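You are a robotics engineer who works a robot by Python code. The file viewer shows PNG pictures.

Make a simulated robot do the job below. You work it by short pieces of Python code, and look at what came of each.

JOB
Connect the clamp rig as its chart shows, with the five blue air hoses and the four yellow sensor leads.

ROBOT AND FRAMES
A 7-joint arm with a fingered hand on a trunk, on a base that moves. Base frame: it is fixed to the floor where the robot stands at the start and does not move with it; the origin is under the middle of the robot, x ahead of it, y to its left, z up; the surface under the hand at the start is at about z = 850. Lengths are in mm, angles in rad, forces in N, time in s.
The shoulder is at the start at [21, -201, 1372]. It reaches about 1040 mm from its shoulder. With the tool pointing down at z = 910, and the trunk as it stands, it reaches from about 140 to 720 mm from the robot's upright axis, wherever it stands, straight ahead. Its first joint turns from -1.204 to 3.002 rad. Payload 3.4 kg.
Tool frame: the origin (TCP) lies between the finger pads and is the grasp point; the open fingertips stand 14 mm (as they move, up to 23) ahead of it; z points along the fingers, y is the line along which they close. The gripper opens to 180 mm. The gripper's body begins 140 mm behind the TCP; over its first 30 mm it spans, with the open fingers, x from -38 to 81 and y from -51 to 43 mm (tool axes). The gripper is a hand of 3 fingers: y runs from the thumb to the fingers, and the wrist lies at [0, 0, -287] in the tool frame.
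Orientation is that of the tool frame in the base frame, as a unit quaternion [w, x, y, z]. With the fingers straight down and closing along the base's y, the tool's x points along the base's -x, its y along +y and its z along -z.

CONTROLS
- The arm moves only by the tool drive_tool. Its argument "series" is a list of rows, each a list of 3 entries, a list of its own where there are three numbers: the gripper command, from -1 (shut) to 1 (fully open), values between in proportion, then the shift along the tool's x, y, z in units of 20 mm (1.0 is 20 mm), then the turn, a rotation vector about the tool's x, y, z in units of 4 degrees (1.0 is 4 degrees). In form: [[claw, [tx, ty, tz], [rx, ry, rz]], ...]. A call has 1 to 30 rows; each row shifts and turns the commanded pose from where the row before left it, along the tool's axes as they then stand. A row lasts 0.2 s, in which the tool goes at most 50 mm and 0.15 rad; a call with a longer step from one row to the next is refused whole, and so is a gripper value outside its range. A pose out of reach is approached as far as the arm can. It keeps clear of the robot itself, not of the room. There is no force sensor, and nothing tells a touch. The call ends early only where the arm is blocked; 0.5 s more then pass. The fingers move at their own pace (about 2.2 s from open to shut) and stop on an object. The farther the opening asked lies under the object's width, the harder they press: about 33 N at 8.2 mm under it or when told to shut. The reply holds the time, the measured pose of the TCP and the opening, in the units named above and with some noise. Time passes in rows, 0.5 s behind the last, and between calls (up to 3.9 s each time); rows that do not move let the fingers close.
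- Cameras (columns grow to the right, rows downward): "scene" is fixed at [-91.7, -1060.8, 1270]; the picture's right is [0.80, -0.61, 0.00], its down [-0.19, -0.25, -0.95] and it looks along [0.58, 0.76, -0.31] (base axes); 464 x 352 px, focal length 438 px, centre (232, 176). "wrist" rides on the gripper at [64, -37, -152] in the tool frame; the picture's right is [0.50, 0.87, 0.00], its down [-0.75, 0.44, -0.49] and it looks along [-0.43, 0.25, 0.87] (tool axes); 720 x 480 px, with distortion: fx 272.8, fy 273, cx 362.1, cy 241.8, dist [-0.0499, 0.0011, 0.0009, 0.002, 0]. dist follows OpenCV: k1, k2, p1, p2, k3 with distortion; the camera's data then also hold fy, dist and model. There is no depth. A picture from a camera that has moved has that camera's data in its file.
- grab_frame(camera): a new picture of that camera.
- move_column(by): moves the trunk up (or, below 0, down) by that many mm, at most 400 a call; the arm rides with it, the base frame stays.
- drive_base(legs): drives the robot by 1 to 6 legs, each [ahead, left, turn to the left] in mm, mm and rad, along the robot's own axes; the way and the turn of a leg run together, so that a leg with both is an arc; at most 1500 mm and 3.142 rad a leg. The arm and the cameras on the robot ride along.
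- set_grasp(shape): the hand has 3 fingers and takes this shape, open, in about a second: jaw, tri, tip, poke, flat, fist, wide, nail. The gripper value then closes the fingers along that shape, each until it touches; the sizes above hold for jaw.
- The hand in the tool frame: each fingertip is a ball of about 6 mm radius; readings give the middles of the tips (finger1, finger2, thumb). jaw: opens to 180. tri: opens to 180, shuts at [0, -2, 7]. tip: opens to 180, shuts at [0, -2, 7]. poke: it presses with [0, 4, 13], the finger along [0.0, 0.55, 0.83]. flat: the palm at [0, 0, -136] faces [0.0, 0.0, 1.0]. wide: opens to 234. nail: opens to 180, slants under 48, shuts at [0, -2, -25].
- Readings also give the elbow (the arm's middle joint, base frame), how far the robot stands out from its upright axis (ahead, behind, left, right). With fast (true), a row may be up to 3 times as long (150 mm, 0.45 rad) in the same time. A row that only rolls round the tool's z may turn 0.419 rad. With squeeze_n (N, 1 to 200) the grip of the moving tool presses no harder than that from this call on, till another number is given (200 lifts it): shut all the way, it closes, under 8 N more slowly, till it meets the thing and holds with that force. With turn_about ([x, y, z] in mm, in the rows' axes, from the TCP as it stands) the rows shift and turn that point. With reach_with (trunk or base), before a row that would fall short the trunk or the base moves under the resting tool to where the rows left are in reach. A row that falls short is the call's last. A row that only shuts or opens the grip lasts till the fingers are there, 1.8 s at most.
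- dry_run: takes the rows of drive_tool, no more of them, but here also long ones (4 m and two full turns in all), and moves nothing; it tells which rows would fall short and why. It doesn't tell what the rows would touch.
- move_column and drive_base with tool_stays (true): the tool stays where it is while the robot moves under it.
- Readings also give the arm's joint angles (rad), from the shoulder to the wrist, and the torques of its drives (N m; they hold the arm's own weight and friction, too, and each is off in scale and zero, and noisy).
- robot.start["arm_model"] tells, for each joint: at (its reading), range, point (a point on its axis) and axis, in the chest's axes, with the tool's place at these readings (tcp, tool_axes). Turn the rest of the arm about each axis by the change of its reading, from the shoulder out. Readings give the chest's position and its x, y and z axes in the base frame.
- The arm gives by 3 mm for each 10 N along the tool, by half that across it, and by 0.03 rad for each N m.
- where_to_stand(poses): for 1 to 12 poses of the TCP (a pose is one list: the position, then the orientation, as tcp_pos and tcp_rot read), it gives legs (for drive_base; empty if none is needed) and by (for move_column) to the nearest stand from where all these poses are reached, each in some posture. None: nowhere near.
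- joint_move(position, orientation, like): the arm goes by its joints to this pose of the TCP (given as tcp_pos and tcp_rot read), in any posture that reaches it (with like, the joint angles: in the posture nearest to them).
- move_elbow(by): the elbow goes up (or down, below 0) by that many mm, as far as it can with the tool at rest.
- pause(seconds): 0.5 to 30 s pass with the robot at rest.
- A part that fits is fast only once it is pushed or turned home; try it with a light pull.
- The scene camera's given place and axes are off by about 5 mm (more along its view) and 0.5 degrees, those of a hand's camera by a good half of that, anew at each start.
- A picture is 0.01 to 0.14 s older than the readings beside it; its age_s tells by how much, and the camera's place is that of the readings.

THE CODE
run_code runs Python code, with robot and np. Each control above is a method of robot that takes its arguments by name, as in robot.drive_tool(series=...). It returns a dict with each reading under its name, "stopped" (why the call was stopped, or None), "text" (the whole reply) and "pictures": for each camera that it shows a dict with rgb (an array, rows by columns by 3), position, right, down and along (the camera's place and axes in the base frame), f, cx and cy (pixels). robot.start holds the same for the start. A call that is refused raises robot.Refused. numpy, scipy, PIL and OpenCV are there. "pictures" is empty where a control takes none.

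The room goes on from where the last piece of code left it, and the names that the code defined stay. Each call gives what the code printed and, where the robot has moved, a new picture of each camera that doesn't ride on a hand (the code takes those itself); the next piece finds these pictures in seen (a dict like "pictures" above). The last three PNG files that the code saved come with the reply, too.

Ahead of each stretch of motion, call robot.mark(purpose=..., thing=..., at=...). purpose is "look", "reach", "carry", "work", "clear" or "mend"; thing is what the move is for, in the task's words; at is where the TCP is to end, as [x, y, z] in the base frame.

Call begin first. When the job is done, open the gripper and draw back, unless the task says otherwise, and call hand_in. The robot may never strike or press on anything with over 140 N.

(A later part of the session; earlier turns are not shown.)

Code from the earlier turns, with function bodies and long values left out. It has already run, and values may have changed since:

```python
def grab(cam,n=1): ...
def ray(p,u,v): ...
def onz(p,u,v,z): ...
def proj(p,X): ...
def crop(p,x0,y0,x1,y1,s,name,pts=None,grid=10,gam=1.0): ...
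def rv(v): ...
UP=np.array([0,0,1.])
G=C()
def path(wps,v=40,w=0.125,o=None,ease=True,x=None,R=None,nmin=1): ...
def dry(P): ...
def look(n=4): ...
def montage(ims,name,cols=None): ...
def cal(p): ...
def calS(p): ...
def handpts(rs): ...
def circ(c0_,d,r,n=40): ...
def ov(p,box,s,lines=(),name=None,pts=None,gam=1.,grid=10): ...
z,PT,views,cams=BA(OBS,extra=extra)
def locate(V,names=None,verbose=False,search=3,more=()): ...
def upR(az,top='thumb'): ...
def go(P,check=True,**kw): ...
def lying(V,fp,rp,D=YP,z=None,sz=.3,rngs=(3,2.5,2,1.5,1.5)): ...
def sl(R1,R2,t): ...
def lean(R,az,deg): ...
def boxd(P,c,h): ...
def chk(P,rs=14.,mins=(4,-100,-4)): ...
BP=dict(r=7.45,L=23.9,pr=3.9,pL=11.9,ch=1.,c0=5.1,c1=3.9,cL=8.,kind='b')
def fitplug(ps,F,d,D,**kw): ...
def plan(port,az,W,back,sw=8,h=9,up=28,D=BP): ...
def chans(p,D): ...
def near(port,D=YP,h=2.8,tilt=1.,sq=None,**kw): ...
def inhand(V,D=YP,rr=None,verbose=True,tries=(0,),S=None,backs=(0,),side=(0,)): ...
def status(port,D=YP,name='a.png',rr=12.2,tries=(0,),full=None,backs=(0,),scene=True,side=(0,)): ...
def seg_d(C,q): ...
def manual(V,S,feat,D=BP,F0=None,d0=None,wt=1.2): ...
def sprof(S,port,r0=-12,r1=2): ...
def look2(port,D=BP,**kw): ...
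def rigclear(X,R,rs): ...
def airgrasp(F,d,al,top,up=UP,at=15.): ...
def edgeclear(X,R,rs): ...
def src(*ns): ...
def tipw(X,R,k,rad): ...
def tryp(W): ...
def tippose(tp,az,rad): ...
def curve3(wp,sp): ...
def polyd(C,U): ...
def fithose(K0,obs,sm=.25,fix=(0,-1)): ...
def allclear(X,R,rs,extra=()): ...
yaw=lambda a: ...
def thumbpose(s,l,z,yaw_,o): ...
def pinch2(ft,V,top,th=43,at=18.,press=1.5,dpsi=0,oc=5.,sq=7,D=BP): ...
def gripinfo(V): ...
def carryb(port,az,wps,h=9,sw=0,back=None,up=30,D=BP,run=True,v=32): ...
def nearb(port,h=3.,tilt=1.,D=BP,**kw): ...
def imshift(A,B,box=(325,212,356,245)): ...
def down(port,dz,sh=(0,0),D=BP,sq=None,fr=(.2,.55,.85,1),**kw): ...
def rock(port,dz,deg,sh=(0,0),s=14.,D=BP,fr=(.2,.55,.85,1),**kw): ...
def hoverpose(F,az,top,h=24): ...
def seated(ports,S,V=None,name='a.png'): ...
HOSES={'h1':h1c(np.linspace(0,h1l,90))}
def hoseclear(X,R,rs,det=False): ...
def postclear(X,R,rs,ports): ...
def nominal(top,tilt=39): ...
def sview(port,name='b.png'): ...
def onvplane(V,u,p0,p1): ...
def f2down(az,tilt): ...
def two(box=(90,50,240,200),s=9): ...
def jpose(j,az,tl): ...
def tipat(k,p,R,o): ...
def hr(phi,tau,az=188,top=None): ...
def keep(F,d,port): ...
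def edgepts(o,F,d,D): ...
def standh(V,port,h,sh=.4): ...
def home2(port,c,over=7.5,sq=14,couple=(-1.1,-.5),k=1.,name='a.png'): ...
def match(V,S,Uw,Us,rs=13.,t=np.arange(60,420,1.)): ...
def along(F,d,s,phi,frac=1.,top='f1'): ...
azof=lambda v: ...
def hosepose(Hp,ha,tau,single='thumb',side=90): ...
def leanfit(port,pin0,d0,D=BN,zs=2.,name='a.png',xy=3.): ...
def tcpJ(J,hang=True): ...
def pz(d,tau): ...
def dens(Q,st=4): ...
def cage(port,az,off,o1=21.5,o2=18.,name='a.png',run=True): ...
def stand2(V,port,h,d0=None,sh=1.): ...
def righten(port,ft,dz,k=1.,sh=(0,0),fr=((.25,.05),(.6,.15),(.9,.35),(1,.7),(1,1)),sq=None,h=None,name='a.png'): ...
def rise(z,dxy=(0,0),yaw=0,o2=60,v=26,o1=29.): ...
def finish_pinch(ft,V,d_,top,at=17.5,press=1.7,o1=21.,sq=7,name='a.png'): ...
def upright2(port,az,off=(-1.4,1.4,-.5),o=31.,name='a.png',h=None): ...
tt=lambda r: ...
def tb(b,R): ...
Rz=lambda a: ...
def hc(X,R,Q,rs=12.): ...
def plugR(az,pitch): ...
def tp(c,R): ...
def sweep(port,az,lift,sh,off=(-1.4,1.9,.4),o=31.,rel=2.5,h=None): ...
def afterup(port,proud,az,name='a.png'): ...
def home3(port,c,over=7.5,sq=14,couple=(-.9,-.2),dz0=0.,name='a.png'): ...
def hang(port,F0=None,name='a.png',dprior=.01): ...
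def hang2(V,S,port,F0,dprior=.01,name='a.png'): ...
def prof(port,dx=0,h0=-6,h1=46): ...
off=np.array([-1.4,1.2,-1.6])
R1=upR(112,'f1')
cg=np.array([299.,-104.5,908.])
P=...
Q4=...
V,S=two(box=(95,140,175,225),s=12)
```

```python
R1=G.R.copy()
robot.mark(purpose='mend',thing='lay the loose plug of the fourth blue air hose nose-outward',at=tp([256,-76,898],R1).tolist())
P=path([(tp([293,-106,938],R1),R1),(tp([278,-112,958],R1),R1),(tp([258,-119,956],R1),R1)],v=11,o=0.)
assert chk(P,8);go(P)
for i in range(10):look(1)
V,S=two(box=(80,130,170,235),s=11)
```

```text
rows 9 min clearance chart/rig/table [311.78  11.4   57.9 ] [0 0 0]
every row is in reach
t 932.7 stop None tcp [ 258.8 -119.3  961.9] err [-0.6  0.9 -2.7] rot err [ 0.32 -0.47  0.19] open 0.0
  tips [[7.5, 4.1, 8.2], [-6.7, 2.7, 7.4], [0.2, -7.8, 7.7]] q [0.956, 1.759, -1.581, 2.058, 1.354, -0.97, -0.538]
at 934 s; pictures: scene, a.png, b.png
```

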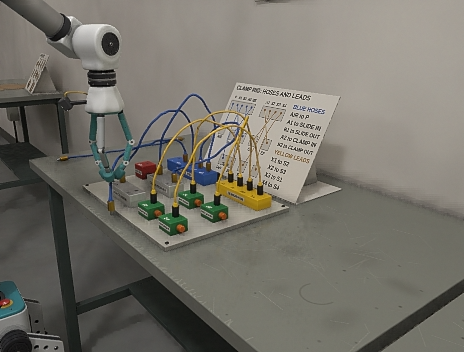

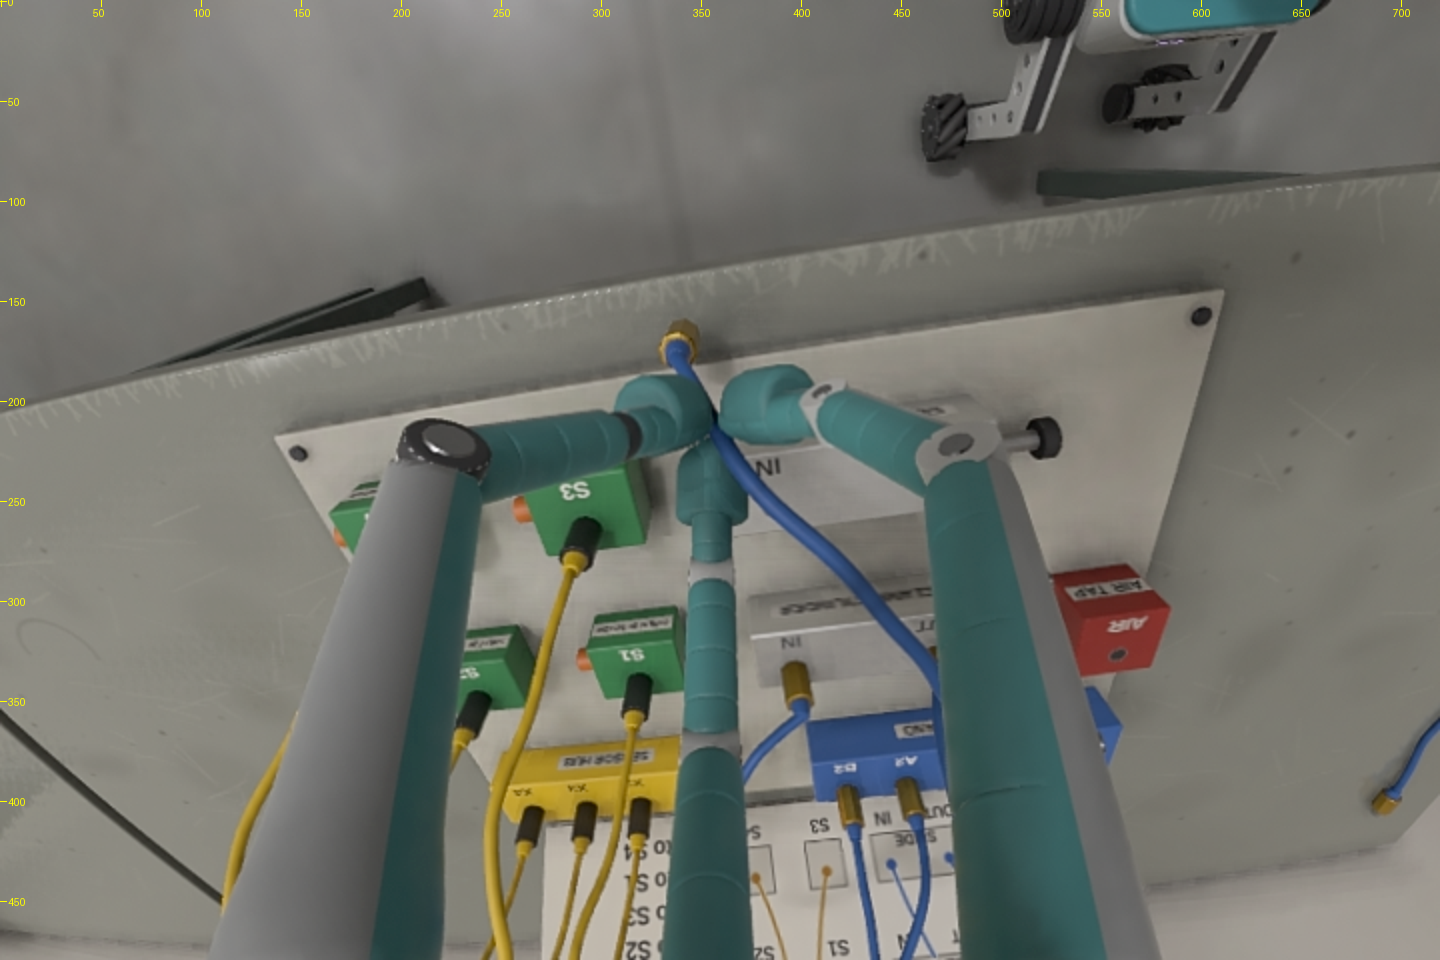

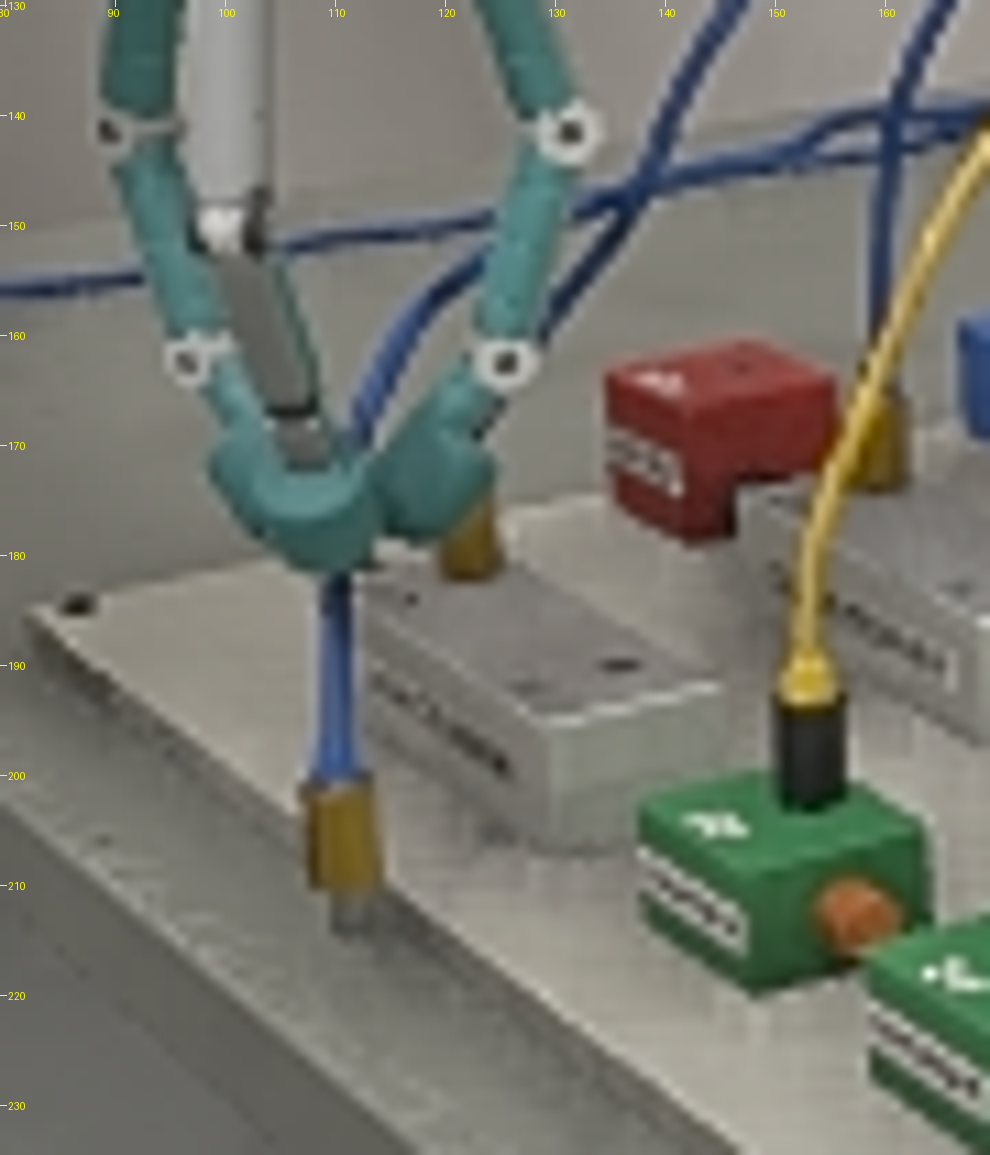

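```python
def tri(V,u,S,w):
    d1=ray(V,*u);d2=ray(S,*w);p1=np.array(V['position']);p2=np.array(S['position']);t=np.linalg.lstsq(np.array([d1,-d2]).T,p2-p1,rcond=None)[0];a,b=p1+t[0]*d1,p2+t[1]*d2;return (a+b)/2,np.linalg.norm(a-b)
V=locate(V);x,R=V['tool'];c=x+R@[0,0,7]
top,e=tri(V,(339.5,173),S,(110.3,200.3));J=top+UP*8;print('top',top,e,'joint-c',J-c,'pin',top-UP*35.9,'c',c)
for u in [(100,192),(300,141),(500,110)]:print('table edge',onz(V,*u,850.5).round())
for u in [(200,206),(400,172)]:print('plate edge',onz(V,*u,863).round())
match(V,S,[(365,230),(380,253),(410,277),(440,310),(465,338)],[(111,170),(113,165),(117,158),(122,154),(130,150),(138,147),(150,144),(156,141),(165,140)],8.)
```

```text
locate ['AIR'] rms px 0.05 tool-cmd [-2.27  0.87 -2.8 ] [ 0.21 -0.52  0.22]
top [ 244.69 -131.95  897.39] 2.1426290248644984 joint-c [-12.5  -12.65 -49.4 ] pin [ 244.69 -131.95  861.49] c [ 257.19 -119.3   954.8 ]
table edge [ 238. -389.  850.]
table edge [ 222. -168.  850.]
table edge [219.  13. 850.]
plate edge [ 266. -279.  863.]
plate edge [260. -80. 863.]
(365, 230) [([261.0, -115.0, 966.0], 3.0)]
(380, 253) [([272.0, -108.0, 977.0], 8.6)]
(410, 277) [([287.0, -92.0, 984.0], 22.5)]
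(440, 310) [([311.0, -75.0, 988.0], 42.2)]
(465, 338) [([337.0, -58.0, 990.0], 68.0)]
at 934 s; pictures: none, as the robot has not moved
```

```python
off=x-G.x;R0=G.R.copy();jt=(J-c)@R0
R2=lean(upR(108,'f1'),58,21)
W=[((250,-150,914),0),((268,-180,914),0),((274,-188,906.5),0),((273.7,-168,903),.3),((273.3,-150,889),.7),((273,-143,873),1),((273,-141,870.5),1)]
W=[(tp(np.array(j)-sl(R0,R2,t)@jt,sl(R0,R2,t)),sl(R0,R2,t)) for j,t in W]
P=path(W[:3],v=14,o=0.);P+=path(W[3:],v=10,w=.07,o=0.,x=P[-1][0],R=P[-1][1])
for X,R_,o in P:print((X+off+R_@[0,0,7]).round(),hoseclear(X+off,R_,8)['h3'],min(hoseclear(X+off,R_,8)['y3']),rigclear(X+off,R_,8)[2:4])
print(dry(P)[:30])
S3B=(np.array([320,-185,880.]),np.array([24,26.5,17]))
def s3clear(X,R,rs):
    H=handpts(rs);return round((boxd(H[:,:3]@R.T+X,*S3B)-H[:,3]).min(),1)
cg=np.array([279.,-135.5,878.])
for rs in(19.5,14,7):print(rs,rigclear(tp(cg,R2)+off,R2,rs),s3clear(tp(cg,R2)+off,R2,rs),hoseclear(tp(cg,R2)+off,R2,rs))
```

```text
[ 258. -125.  959.] [104, 85, 118, 134, 210] 73 [62.3 89.3]
[ 262. -137.  963.] [107, 93, 123, 139, 213] 63 [66.7 94. ]
[ 269. -149.  963.] [108, 100, 127, 141, 212] 50 [68.5 94. ]
[ 276. -161.  963.] [108, 107, 131, 142, 211] 36 [70.7 94. ]
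[ 283. -171.  961.] [109, 114, 135, 142, 209] 24 [71.9 91.8]
[ 286. -175.  956.] [109, 116, 138, 140, 206] 17 [69.4 86.5]
[ 287. -171.  955.] [104, 111, 134, 133, 201] 21 [66.2 86. ]
[ 288. -162.  954.] [96, 101, 126, 121, 190] 28 [59.7 84. ]
[ 289. -154.  951.] [88, 91, 119, 109, 180] 35 [53.4 81.3]
[ 290. -146.  948.] [80, 80, 113, 97, 169] 41 [47.1 77.7]
[ 291. -138.  943.] [72, 69, 108, 83, 158] 48 [40.  72.4]
[ 292. -131.  937.] [65, 58, 103, 70, 147] 53 [32.8 66.1]
[ 293. -126.  930.] [58, 48, 100, 58, 137] 57 [25.8 59.3]
[ 294. -122.  922.] [51, 39, 98, 44, 127] 60 [17.6 51.2]
[ 295. -118.  914.] [43, 28, 89, 31, 117] 64 [ 9.3 42.9]
[ 295. -115.  911.] [40, 24, 85, 28, 114] 67 [ 5.8 39.3]
every row is in reach
fingerti
19.5 [ 63.5 179.7   8.9   4.1 178.7] 12.6 {'h1': [150, 78, 166, 114, 201], 'h2': [141, 120, 172, 96, 181], 'h3': [50, 38, 89, 28, 106], 'y3': [99, 52, 69, 86, 154]}
14 [ 66.3 182.6   7.9   5.4 178.7] 14.1 {'h1': [149, 81, 166, 114, 201], 'h2': [141, 120, 172, 96, 181], 'h3': [51, 39, 89, 28, 106], 'y3': [93, 52, 68, 86, 154]}
7 [ 69.5 186.5   6.6   7.  178.7] 15.9 {'h1': [148, 85, 164, 114, 201], 'h2': [141, 120, 172, 96, 181], 'h3': [52, 39, 89, 28, 106], 'y3': [87, 53, 67, 86, 154]}
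at 934 s; pictures: scene
```

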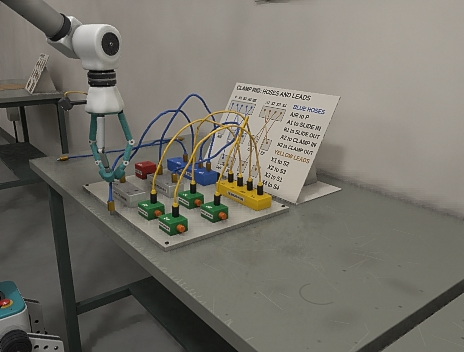

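```python
robot.mark(purpose='mend',thing='lay the loose plug of the fourth blue air hose nose-outward',at=P[-1][0].tolist())
go(P)
V,S=two(box=(100,140,180,235),s=11)
```

```text
t 937.5 stop None tcp [ 297.9 -112.7  916.7] err [-0.83  1.25 -3.16] rot err [ 0.36 -0.99 -0.01] open 0.0
  tips [[8.1, 2.9, 7.5], [-7.1, 2.5, 6.8], [0.2, -7.8, 7.7]] q [0.956, 1.429, -1.625, 1.944, 1.059, -1.33, -0.145]
at 938 s; pictures: scene, a.png, b.png
```

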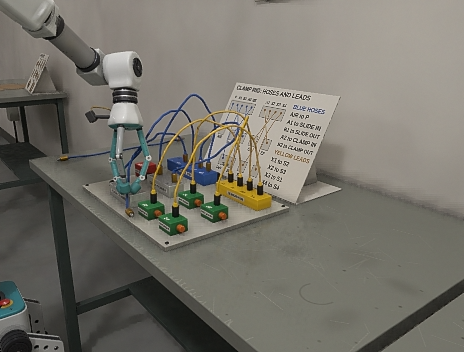

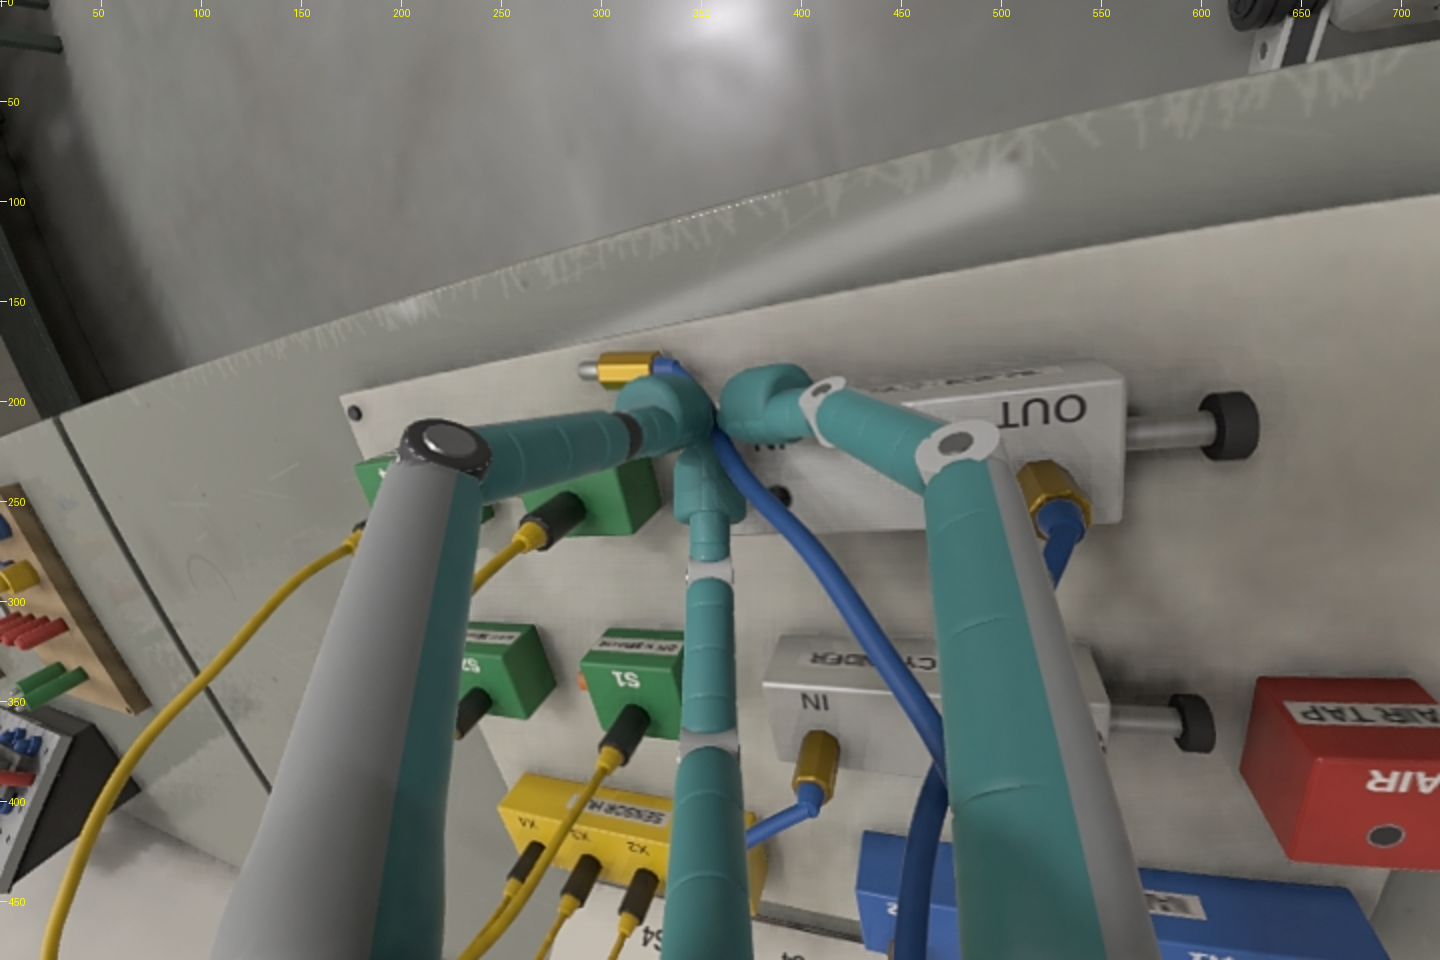

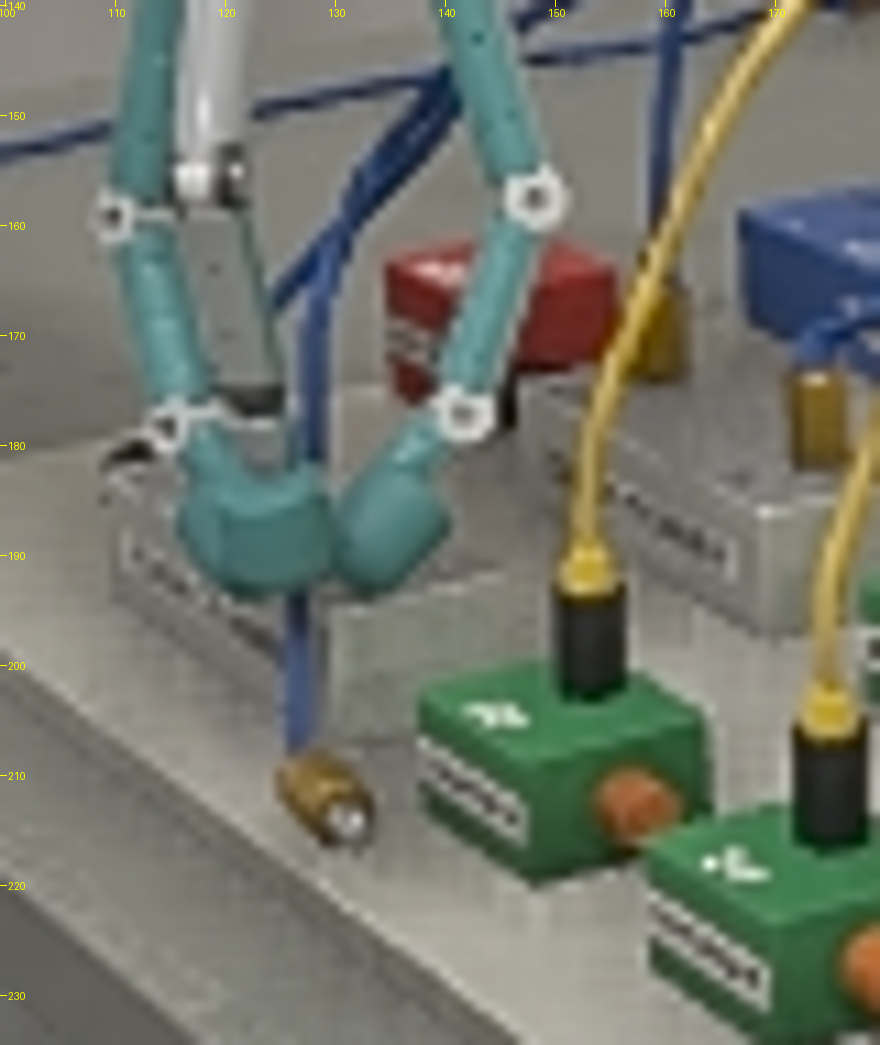

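```python
V=locate(V);f=lying(V,(300,184),(326,184),BP,870.1,sz=.3);print('joint',f['F']-f['d']*31.7)
X0=G.x.copy()
robot.mark(purpose='mend',thing='take the fourth blue air hose right behind its loose plug',at=tp(cg,G.R).tolist())
go([(X0,G.R,27.),(X0+[-2,-2,0],G.R,27.),(X0+[-6,-7,-1],G.R,27.),(X0+[-8,-10,-2],G.R,27.)],squeeze_n=9)
V,S=two(box=(100,140,180,235),s=11)
```

```text
locate ['AIR'] rms px 0.03 tool-cmd [-1.01  1.63 -2.86] [ 0.23 -0.9   0.15]
F [ 276.34 -173.51  870.  ] az -96.8 dz -0.02 sd [0.08 0.26 0.32 0.01 0.01] rms 0.22 [72]
joint [ 280.06 -142.04  870.75]
t 939.4 stop None tcp [ 290.8 -122.6  913.9] err [ 0.07  1.35 -3.96] rot err [ 0.47 -1.01  0.09] open 29.1
  tips [[16.9, 9.5, 7.4], [-18.1, 10.3, 7.5], [0.0, -19.5, 7.7]] q [0.946, 1.45, -1.628, 1.943, 1.056, -1.307, -0.159]
at 939 s; pictures: scene, a.png, b.png
```

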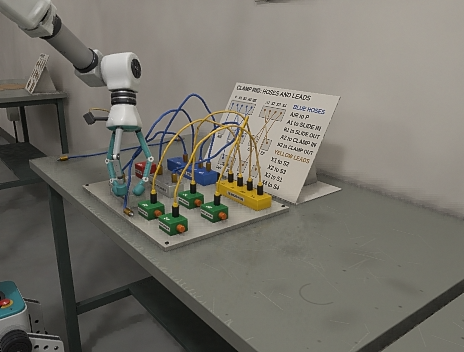

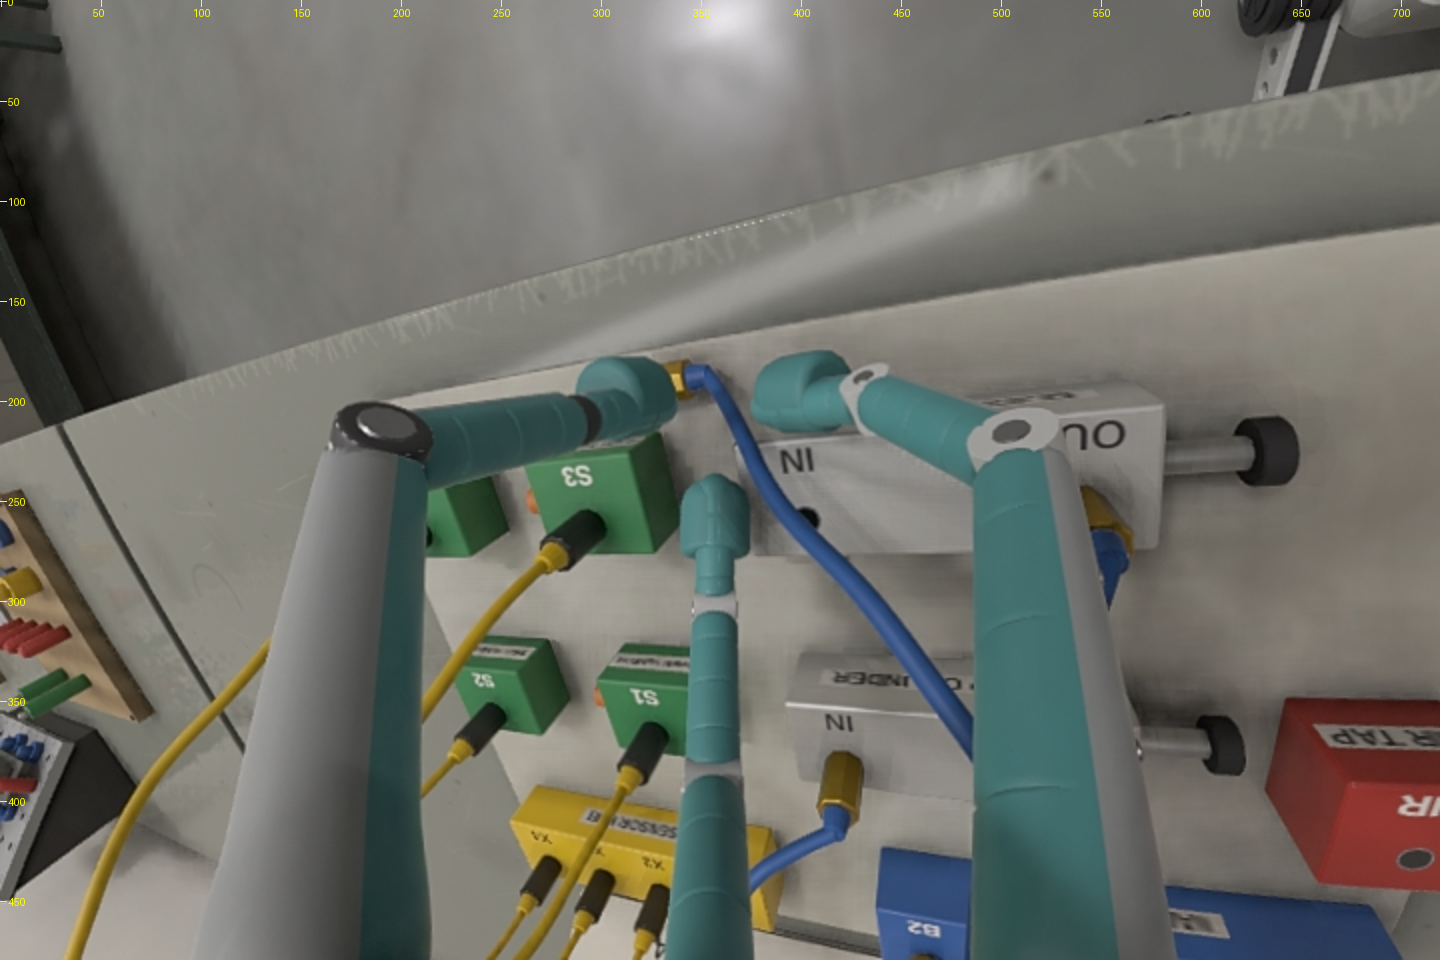

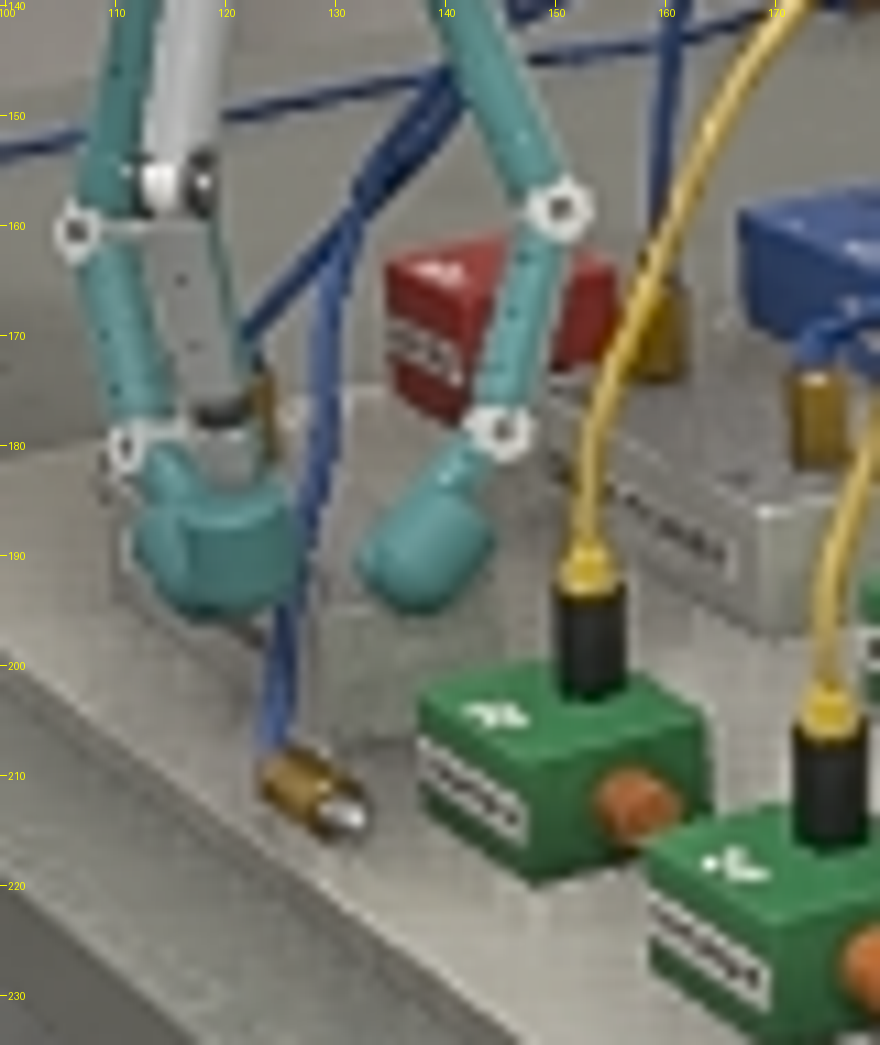

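```python
V=locate(V);x,R=V['tool'];off=x-G.x
J=onz(V,353,187,870.3);print('joint',J,proj(S,J),'c',x+R@[0,0,7])
t=np.arange(60,320,.25);Us=np.array([(124.3,207.5),(124.8,202),(126,195),(127.6,188),(128.8,180),(129.2,170),(131,162)],float);HQ=[J]
for u in [(357.5,193),(362,201),(368,212),(375,227),(385,247),(400,263),(430,300)]:
    d=ray(V,*u);Q=np.array(V['position'])+t[:,None]*d;e=np.abs(polyd(Us,proj(S,Q)));j=e.argmin();print(u,Q[j].round(1),e[j].round(1),'s %.0f'%np.linalg.norm(Q[j]-J));HQ.append(Q[j])
crop(V,320,165,400,245,10,'a.png',grid=5,gam=.8)
```

```text
locate ['AIR'] rms px 0.04 tool-cmd [-1.23  1.41 -2.44] [ 0.38 -0.93  0.25]
joint [ 274.96 -139.34  870.3 ] [[124.25 209.24]] c [ 288.29 -124.62  908.85]
(357.5, 193) [ 278.7 -133.7  877.5] 0.0 s 10
(362, 201) [ 283.1 -128.   886.2] 0.0 s 21
(368, 212) [ 289.  -121.4  896. ] 0.0 s 34
(375, 227) [ 296.3 -114.3  907.1] 0.0 s 49
(385, 247) [ 304.5 -105.4  921. ] 0.0 s 68
(400, 263) [310.9 -95.5 929.7] 0.0 s 82
(430, 300) [322.  -78.2 948.5] 0.0 s 110
at 939 s; pictures: a.png
```

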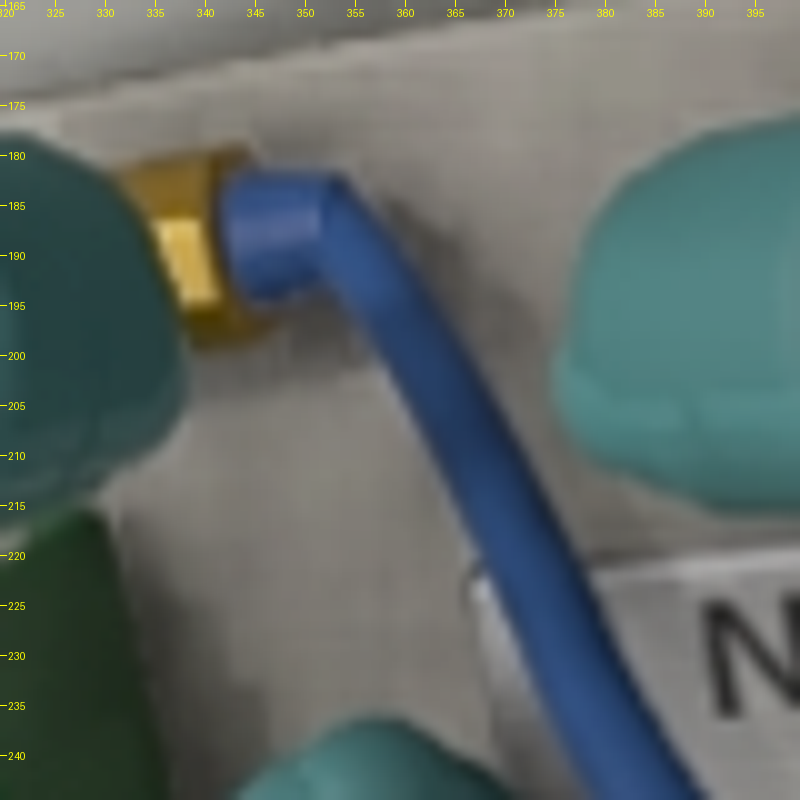

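```python
R2=lean(upR(103,'f1'),56,23);cg=np.array([279.,-134.6,878.6])
P=path([(tp([283.5,-132.5,899],sl(G.R,R2,.6)),sl(G.R,R2,.6)),(tp([280.5,-134.5,888],R2),R2),(tp(cg,R2),R2)],v=9,w=.06,o=[25,22,22])
Q4=dens(HQ,2);QP=dens([J,J+[2,-32,0]],2)
for X,R_,o in P+[(P[-1][0],R2,4)]:
    rs=5.7+.5*o;print((X+off+R_@[0,0,7]).round(1),'hose',hc(X+off,R_,Q4,rs)[:3],'plug axis',np.array(hc(X+off,R_,QP,rs)[:3])+2.7,rigclear(X+off,R_,rs)[2:4],s3clear(X+off,R_,rs),min(hoseclear(X+off,R_,rs)['h3']))
```

```text
[ 286.5 -127.9  906. ] hose [5, 10, 20] plug axis [36.7 38.7 35.7] [ 6.3 32.1] 20.7 36
[ 283.6 -132.4  899.4] hose [3, 11, 19] plug axis [27.7 30.7 29.7] [ 9.1 25.4] 15.1 33
[ 281.3 -134.2  891.4] hose [2, 9, 15] plug axis [20.7 22.7 21.7] [10.6 17.5] 13.1 29
[ 279.6 -134.6  882.9] hose [4, 8, 10] plug axis [15.7 16.7 13.7] [10.7  9. ] 12.6 25
[ 279.  -134.6  878.6] hose [6, 8, 8] plug axis [14.7 14.7 10.7] [10.5  4.7] 12.6 22
[ 279.  -134.6  878.6] hose [-3, -1, -1] plug axis [6.7 7.7 4.7] [8.1 7.1] 15.0 22
at 939 s; pictures: none, as the robot has not moved
```

```python
go(P+[(P[-1][0],R2,22.)])
V=locate(cal(look(8)));G.V=V;x,R=V['tool'];print('c',x+R@[0,0,7],'joint',onz(V,*proj(V,J)[0],870.3),proj(V,J))
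S=calS(grab('scene',24))
montage([ov(V,(315,170,405,260),8,[Q4[:25],circ(J,[0,1.,0],3.8)],gam=.8,grid=10),crop(S,108,188,148,224,20,None,grid=5,gam=.8)],'a.png')
```

```text
t 940.9 stop None tcp [ 281.3 -132.2  884.3] err [-0.46  1.55 -3.18] rot err [ 0.47 -0.67 -0.17] open 22.1
  tips [[15.4, 9.1, 7.0], [-14.9, 8.8, 7.2], [-0.6, -16.9, 7.0]] q [0.901, 1.4, -1.646, 1.862, 1.038, -1.285, -0.072]
locate ['SI'] rms px 0.02 tool-cmd [ 0.01  1.31 -3.89] [ 0.4  -0.6  -0.05]
c [ 280.31 -134.66  877.12] joint [ 274.96 -139.34  870.3 ] [[352.26 207.35]]
at 941 s; pictures: scene, a.png
```

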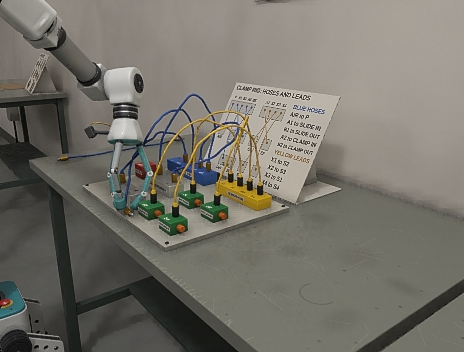

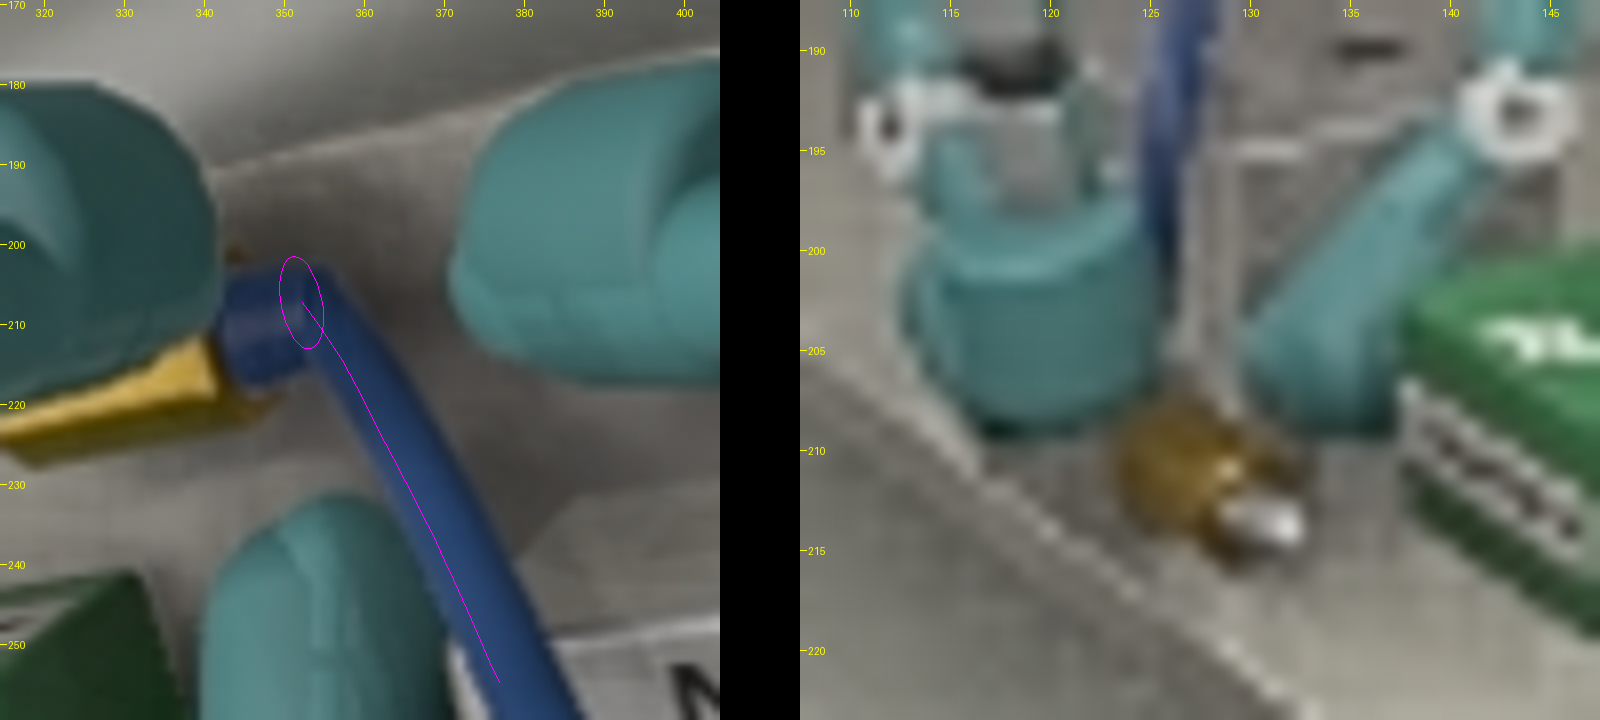

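```python
X1=G.x+[-1.1,.5,1.2]
go([(X1,G.R,22.),(X1,G.R,0.)],squeeze_n=14)
V=locate(cal(look(8)));G.V=V;print(V['tips']);S=calS(grab('scene',24))
montage([crop(V,315,170,405,260,8,None,gam=.8,grid=10),crop(S,108,188,148,224,20,None,grid=5,gam=.8)],'a.png')
```

```text
t 942.7 stop None tcp [ 280.7 -131.7  885.8] err [ 0.04  1.55 -2.88] rot err [ 0.41 -0.52 -0.19] open 0.0
  tips [[9.1, 3.0, 7.5], [-5.3, 3.8, 9.1], [0.4, -5.9, 7.7]] q [0.901, 1.405, -1.644, 1.869, 1.038, -1.286, -0.07]
locate ['SI'] rms px 0.02 tool-cmd [-1.83  1.96 -1.6 ] [ 0.4  -0.61  0.02]
[[ 9.1  3.   7.5]
 [-5.3  3.8  9.1]
 [ 0.4 -5.9  7.7]]
at 943 s; pictures: scene, a.png
```

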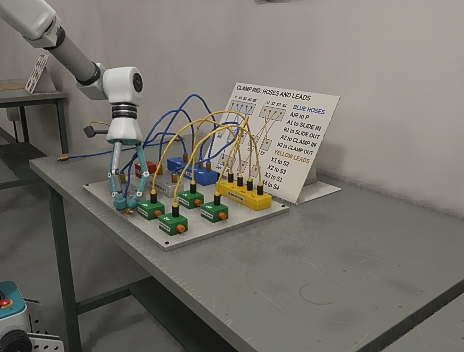

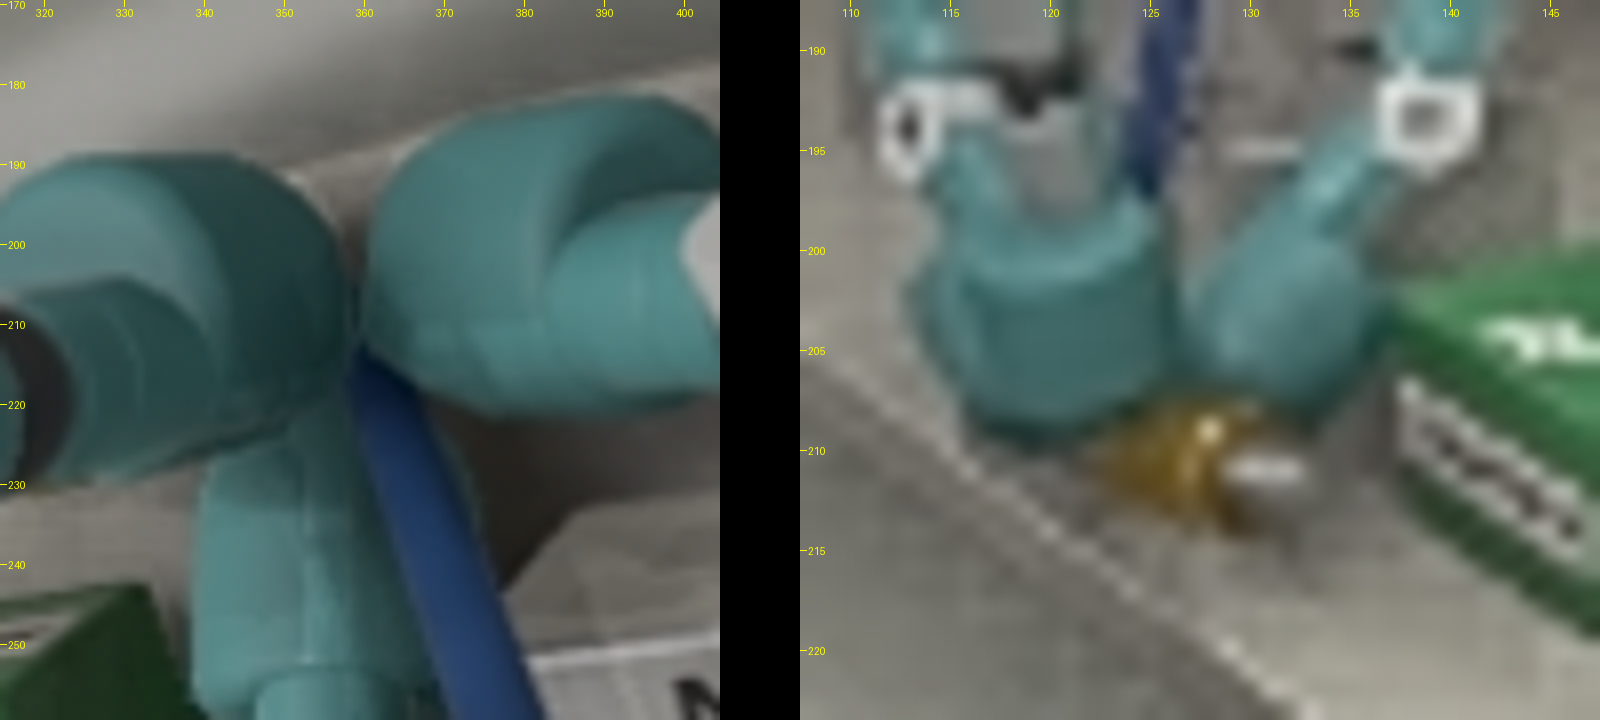

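```python
off=np.array([-1.5,1.5,-2.]);R0=G.R.copy();R3=rv(np.radians([-.2,.7,0]))@upR(108,'f1')
W=[((279,-138,898),.1),((282,-139,932),.45),((297,-127,963),.85),((319,-104,969),1),((325,-99,964),1)]
P=path([(tp(c_,sl(R0,R3,t)),sl(R0,R3,t)) for c_,t in W],v=12,w=.07,o=0.)
print([min(hoseclear(X+off,R_,8)['h3']) for X,R_,o in P],[rigclear(X+off,R_,8)[2] for X,R_,o in P]);assert chk(P,8)
robot.mark(purpose='carry',thing='fourth blue air hose to SLIDE IN',at=P[-1][0].tolist())
go(P)
for i in range(16):look(1)
V=cal(look(12));S=calS(grab('scene',64));G.V,G.S=V,S
montage([crop(V,335,160,385,210,14,None,grid=5,gam=.7),crop(S,124,164,148,196,22,None,grid=2,gam=.8)],'a.png');crop(V,0,0,720,480,2,'b.png',grid=50,gam=.8)
```

```text
[30, 39, 52, 65, 72, 74, 72, 68, 59, 49, 38, 33] [np.float64(9.4), np.float64(12.6), np.float64(16.7), np.float64(23.8), np.float64(32.7), np.float64(42.5), np.float64(52.4), np.float64(59.3), np.float64(62.7), np.float64(64.9), np.float64(64.6), np.float64(60.5)]
rows 12 min clearance chart/rig/table [305.44 -17.55  28.95] [0 0 0]
every row is in reach
t 945.7 stop None tcp [ 325.9 -100.2  970.6] err [-0.69  0.28 -2.4 ] rot err [ 0.45 -0.68 -0.09] open 0.0
  tips [[8.5, 3.1, 8.4], [-6.2, 4.2, 8.0], [-0.2, -5.0, 8.2]] q [0.991, 1.609, -1.491, 1.963, 1.386, -1.105, -0.429]
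at 953 s; pictures: scene, a.png, b.png
```

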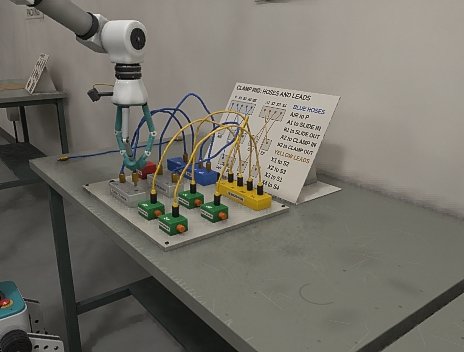

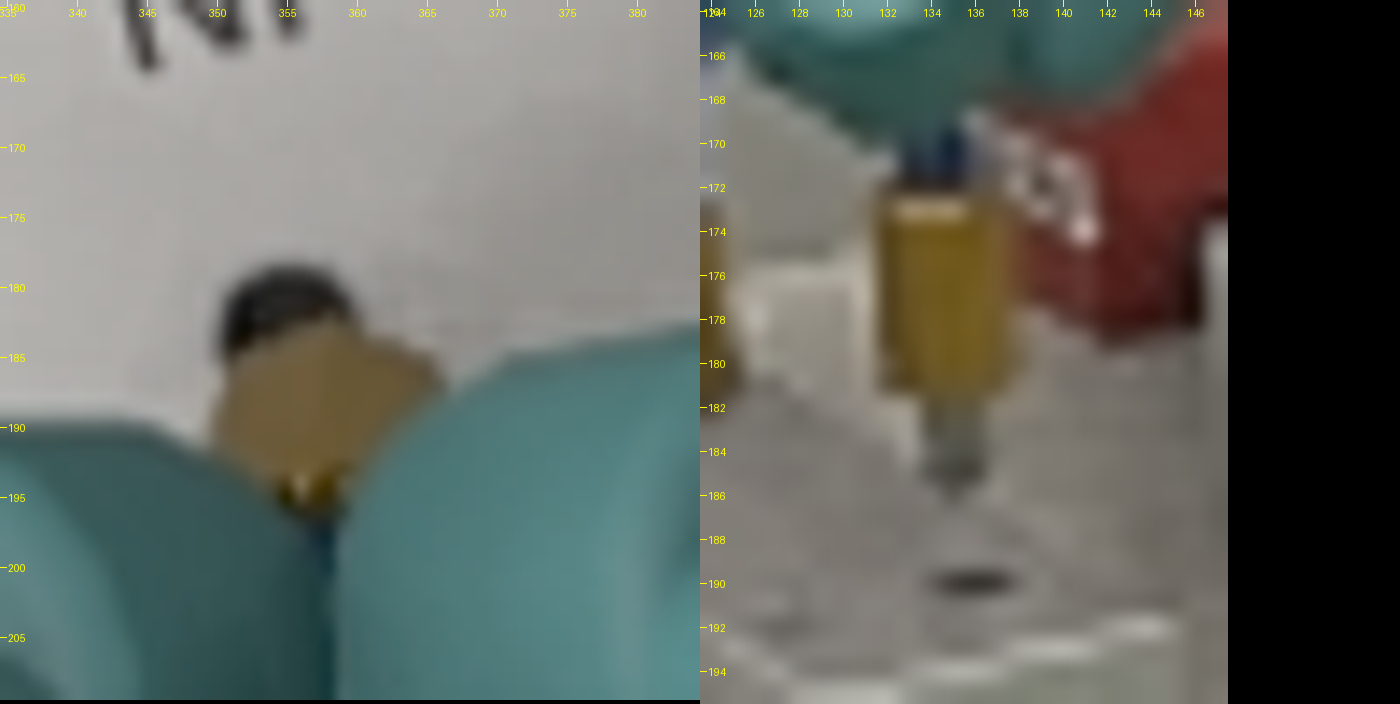

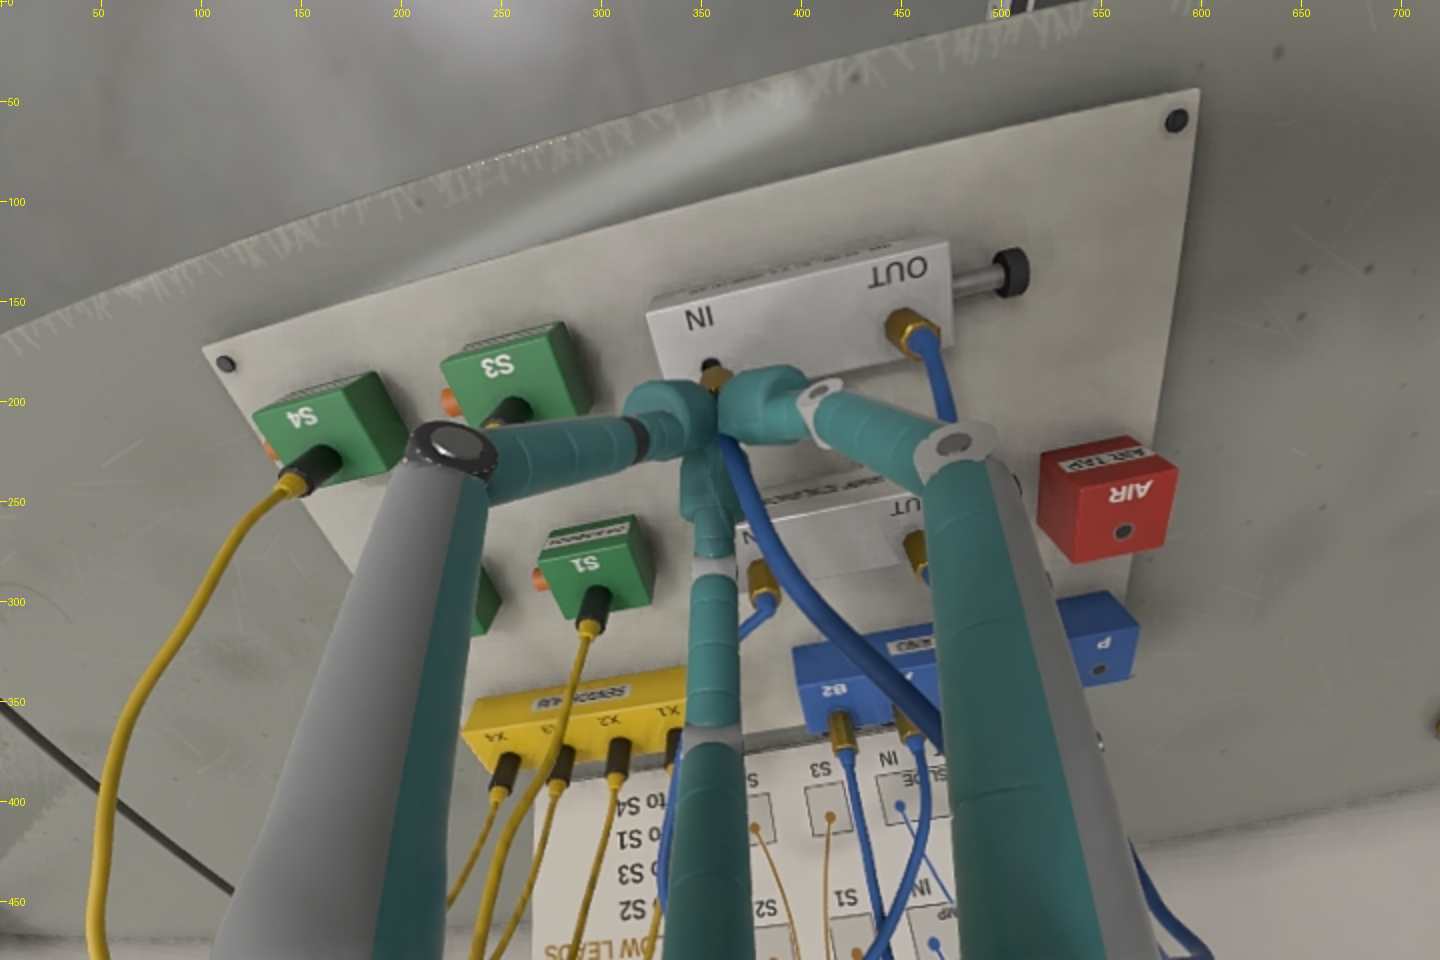

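```python
V=locate(V,more=[('SI',np.array([355.2,183.4]))]);G.V=V;x,R=V['tool']
ft=hang2(V,S,'SI',x+[0,0,-48.5])
print('tips centre',x+R@[0,0,7]-PT['SI'],V['tips'])
for h in(8,10,12):
    print(h,'scene pin',proj(S,PT['SI']+UP*h).round(2),'top',proj(S,PT['SI']+UP*(h+35.9)).round(2),'wrist F',proj(V,PT['SI']+UP*(h+12.2)).round(2))
```

```text
locate ['P', 'AIR', 'SI'] rms px 0.17 tool-cmd [-1.3   1.19 -1.94] [ 0.41 -0.69 -0.11]
F-tcp [ -0.8   1.3 -50.1] d [-0. -0. -1.] pin-port [ 0.2   2.95 11.75] [14, 56] 0.32 sd [0.13 0.14 0.27 0.01 0.01]
tips centre [ 1.04  1.7  67.07] [[ 8.5  3.1  8.4]
 [-6.2  4.2  8. ]
 [-0.2 -5.   8.2]]
8 scene pin [[135.53 187.01]] top [[134.54 173.26]] wrist F [[354.89 191.38]]
10 scene pin [[135.48 186.25]] top [[134.48 172.49]] wrist F [[354.85 192.24]]
12 scene pin [[135.42 185.49]] top [[134.43 171.71]] wrist F [[354.81 193.11]]
at 953 s; pictures: a.png
```

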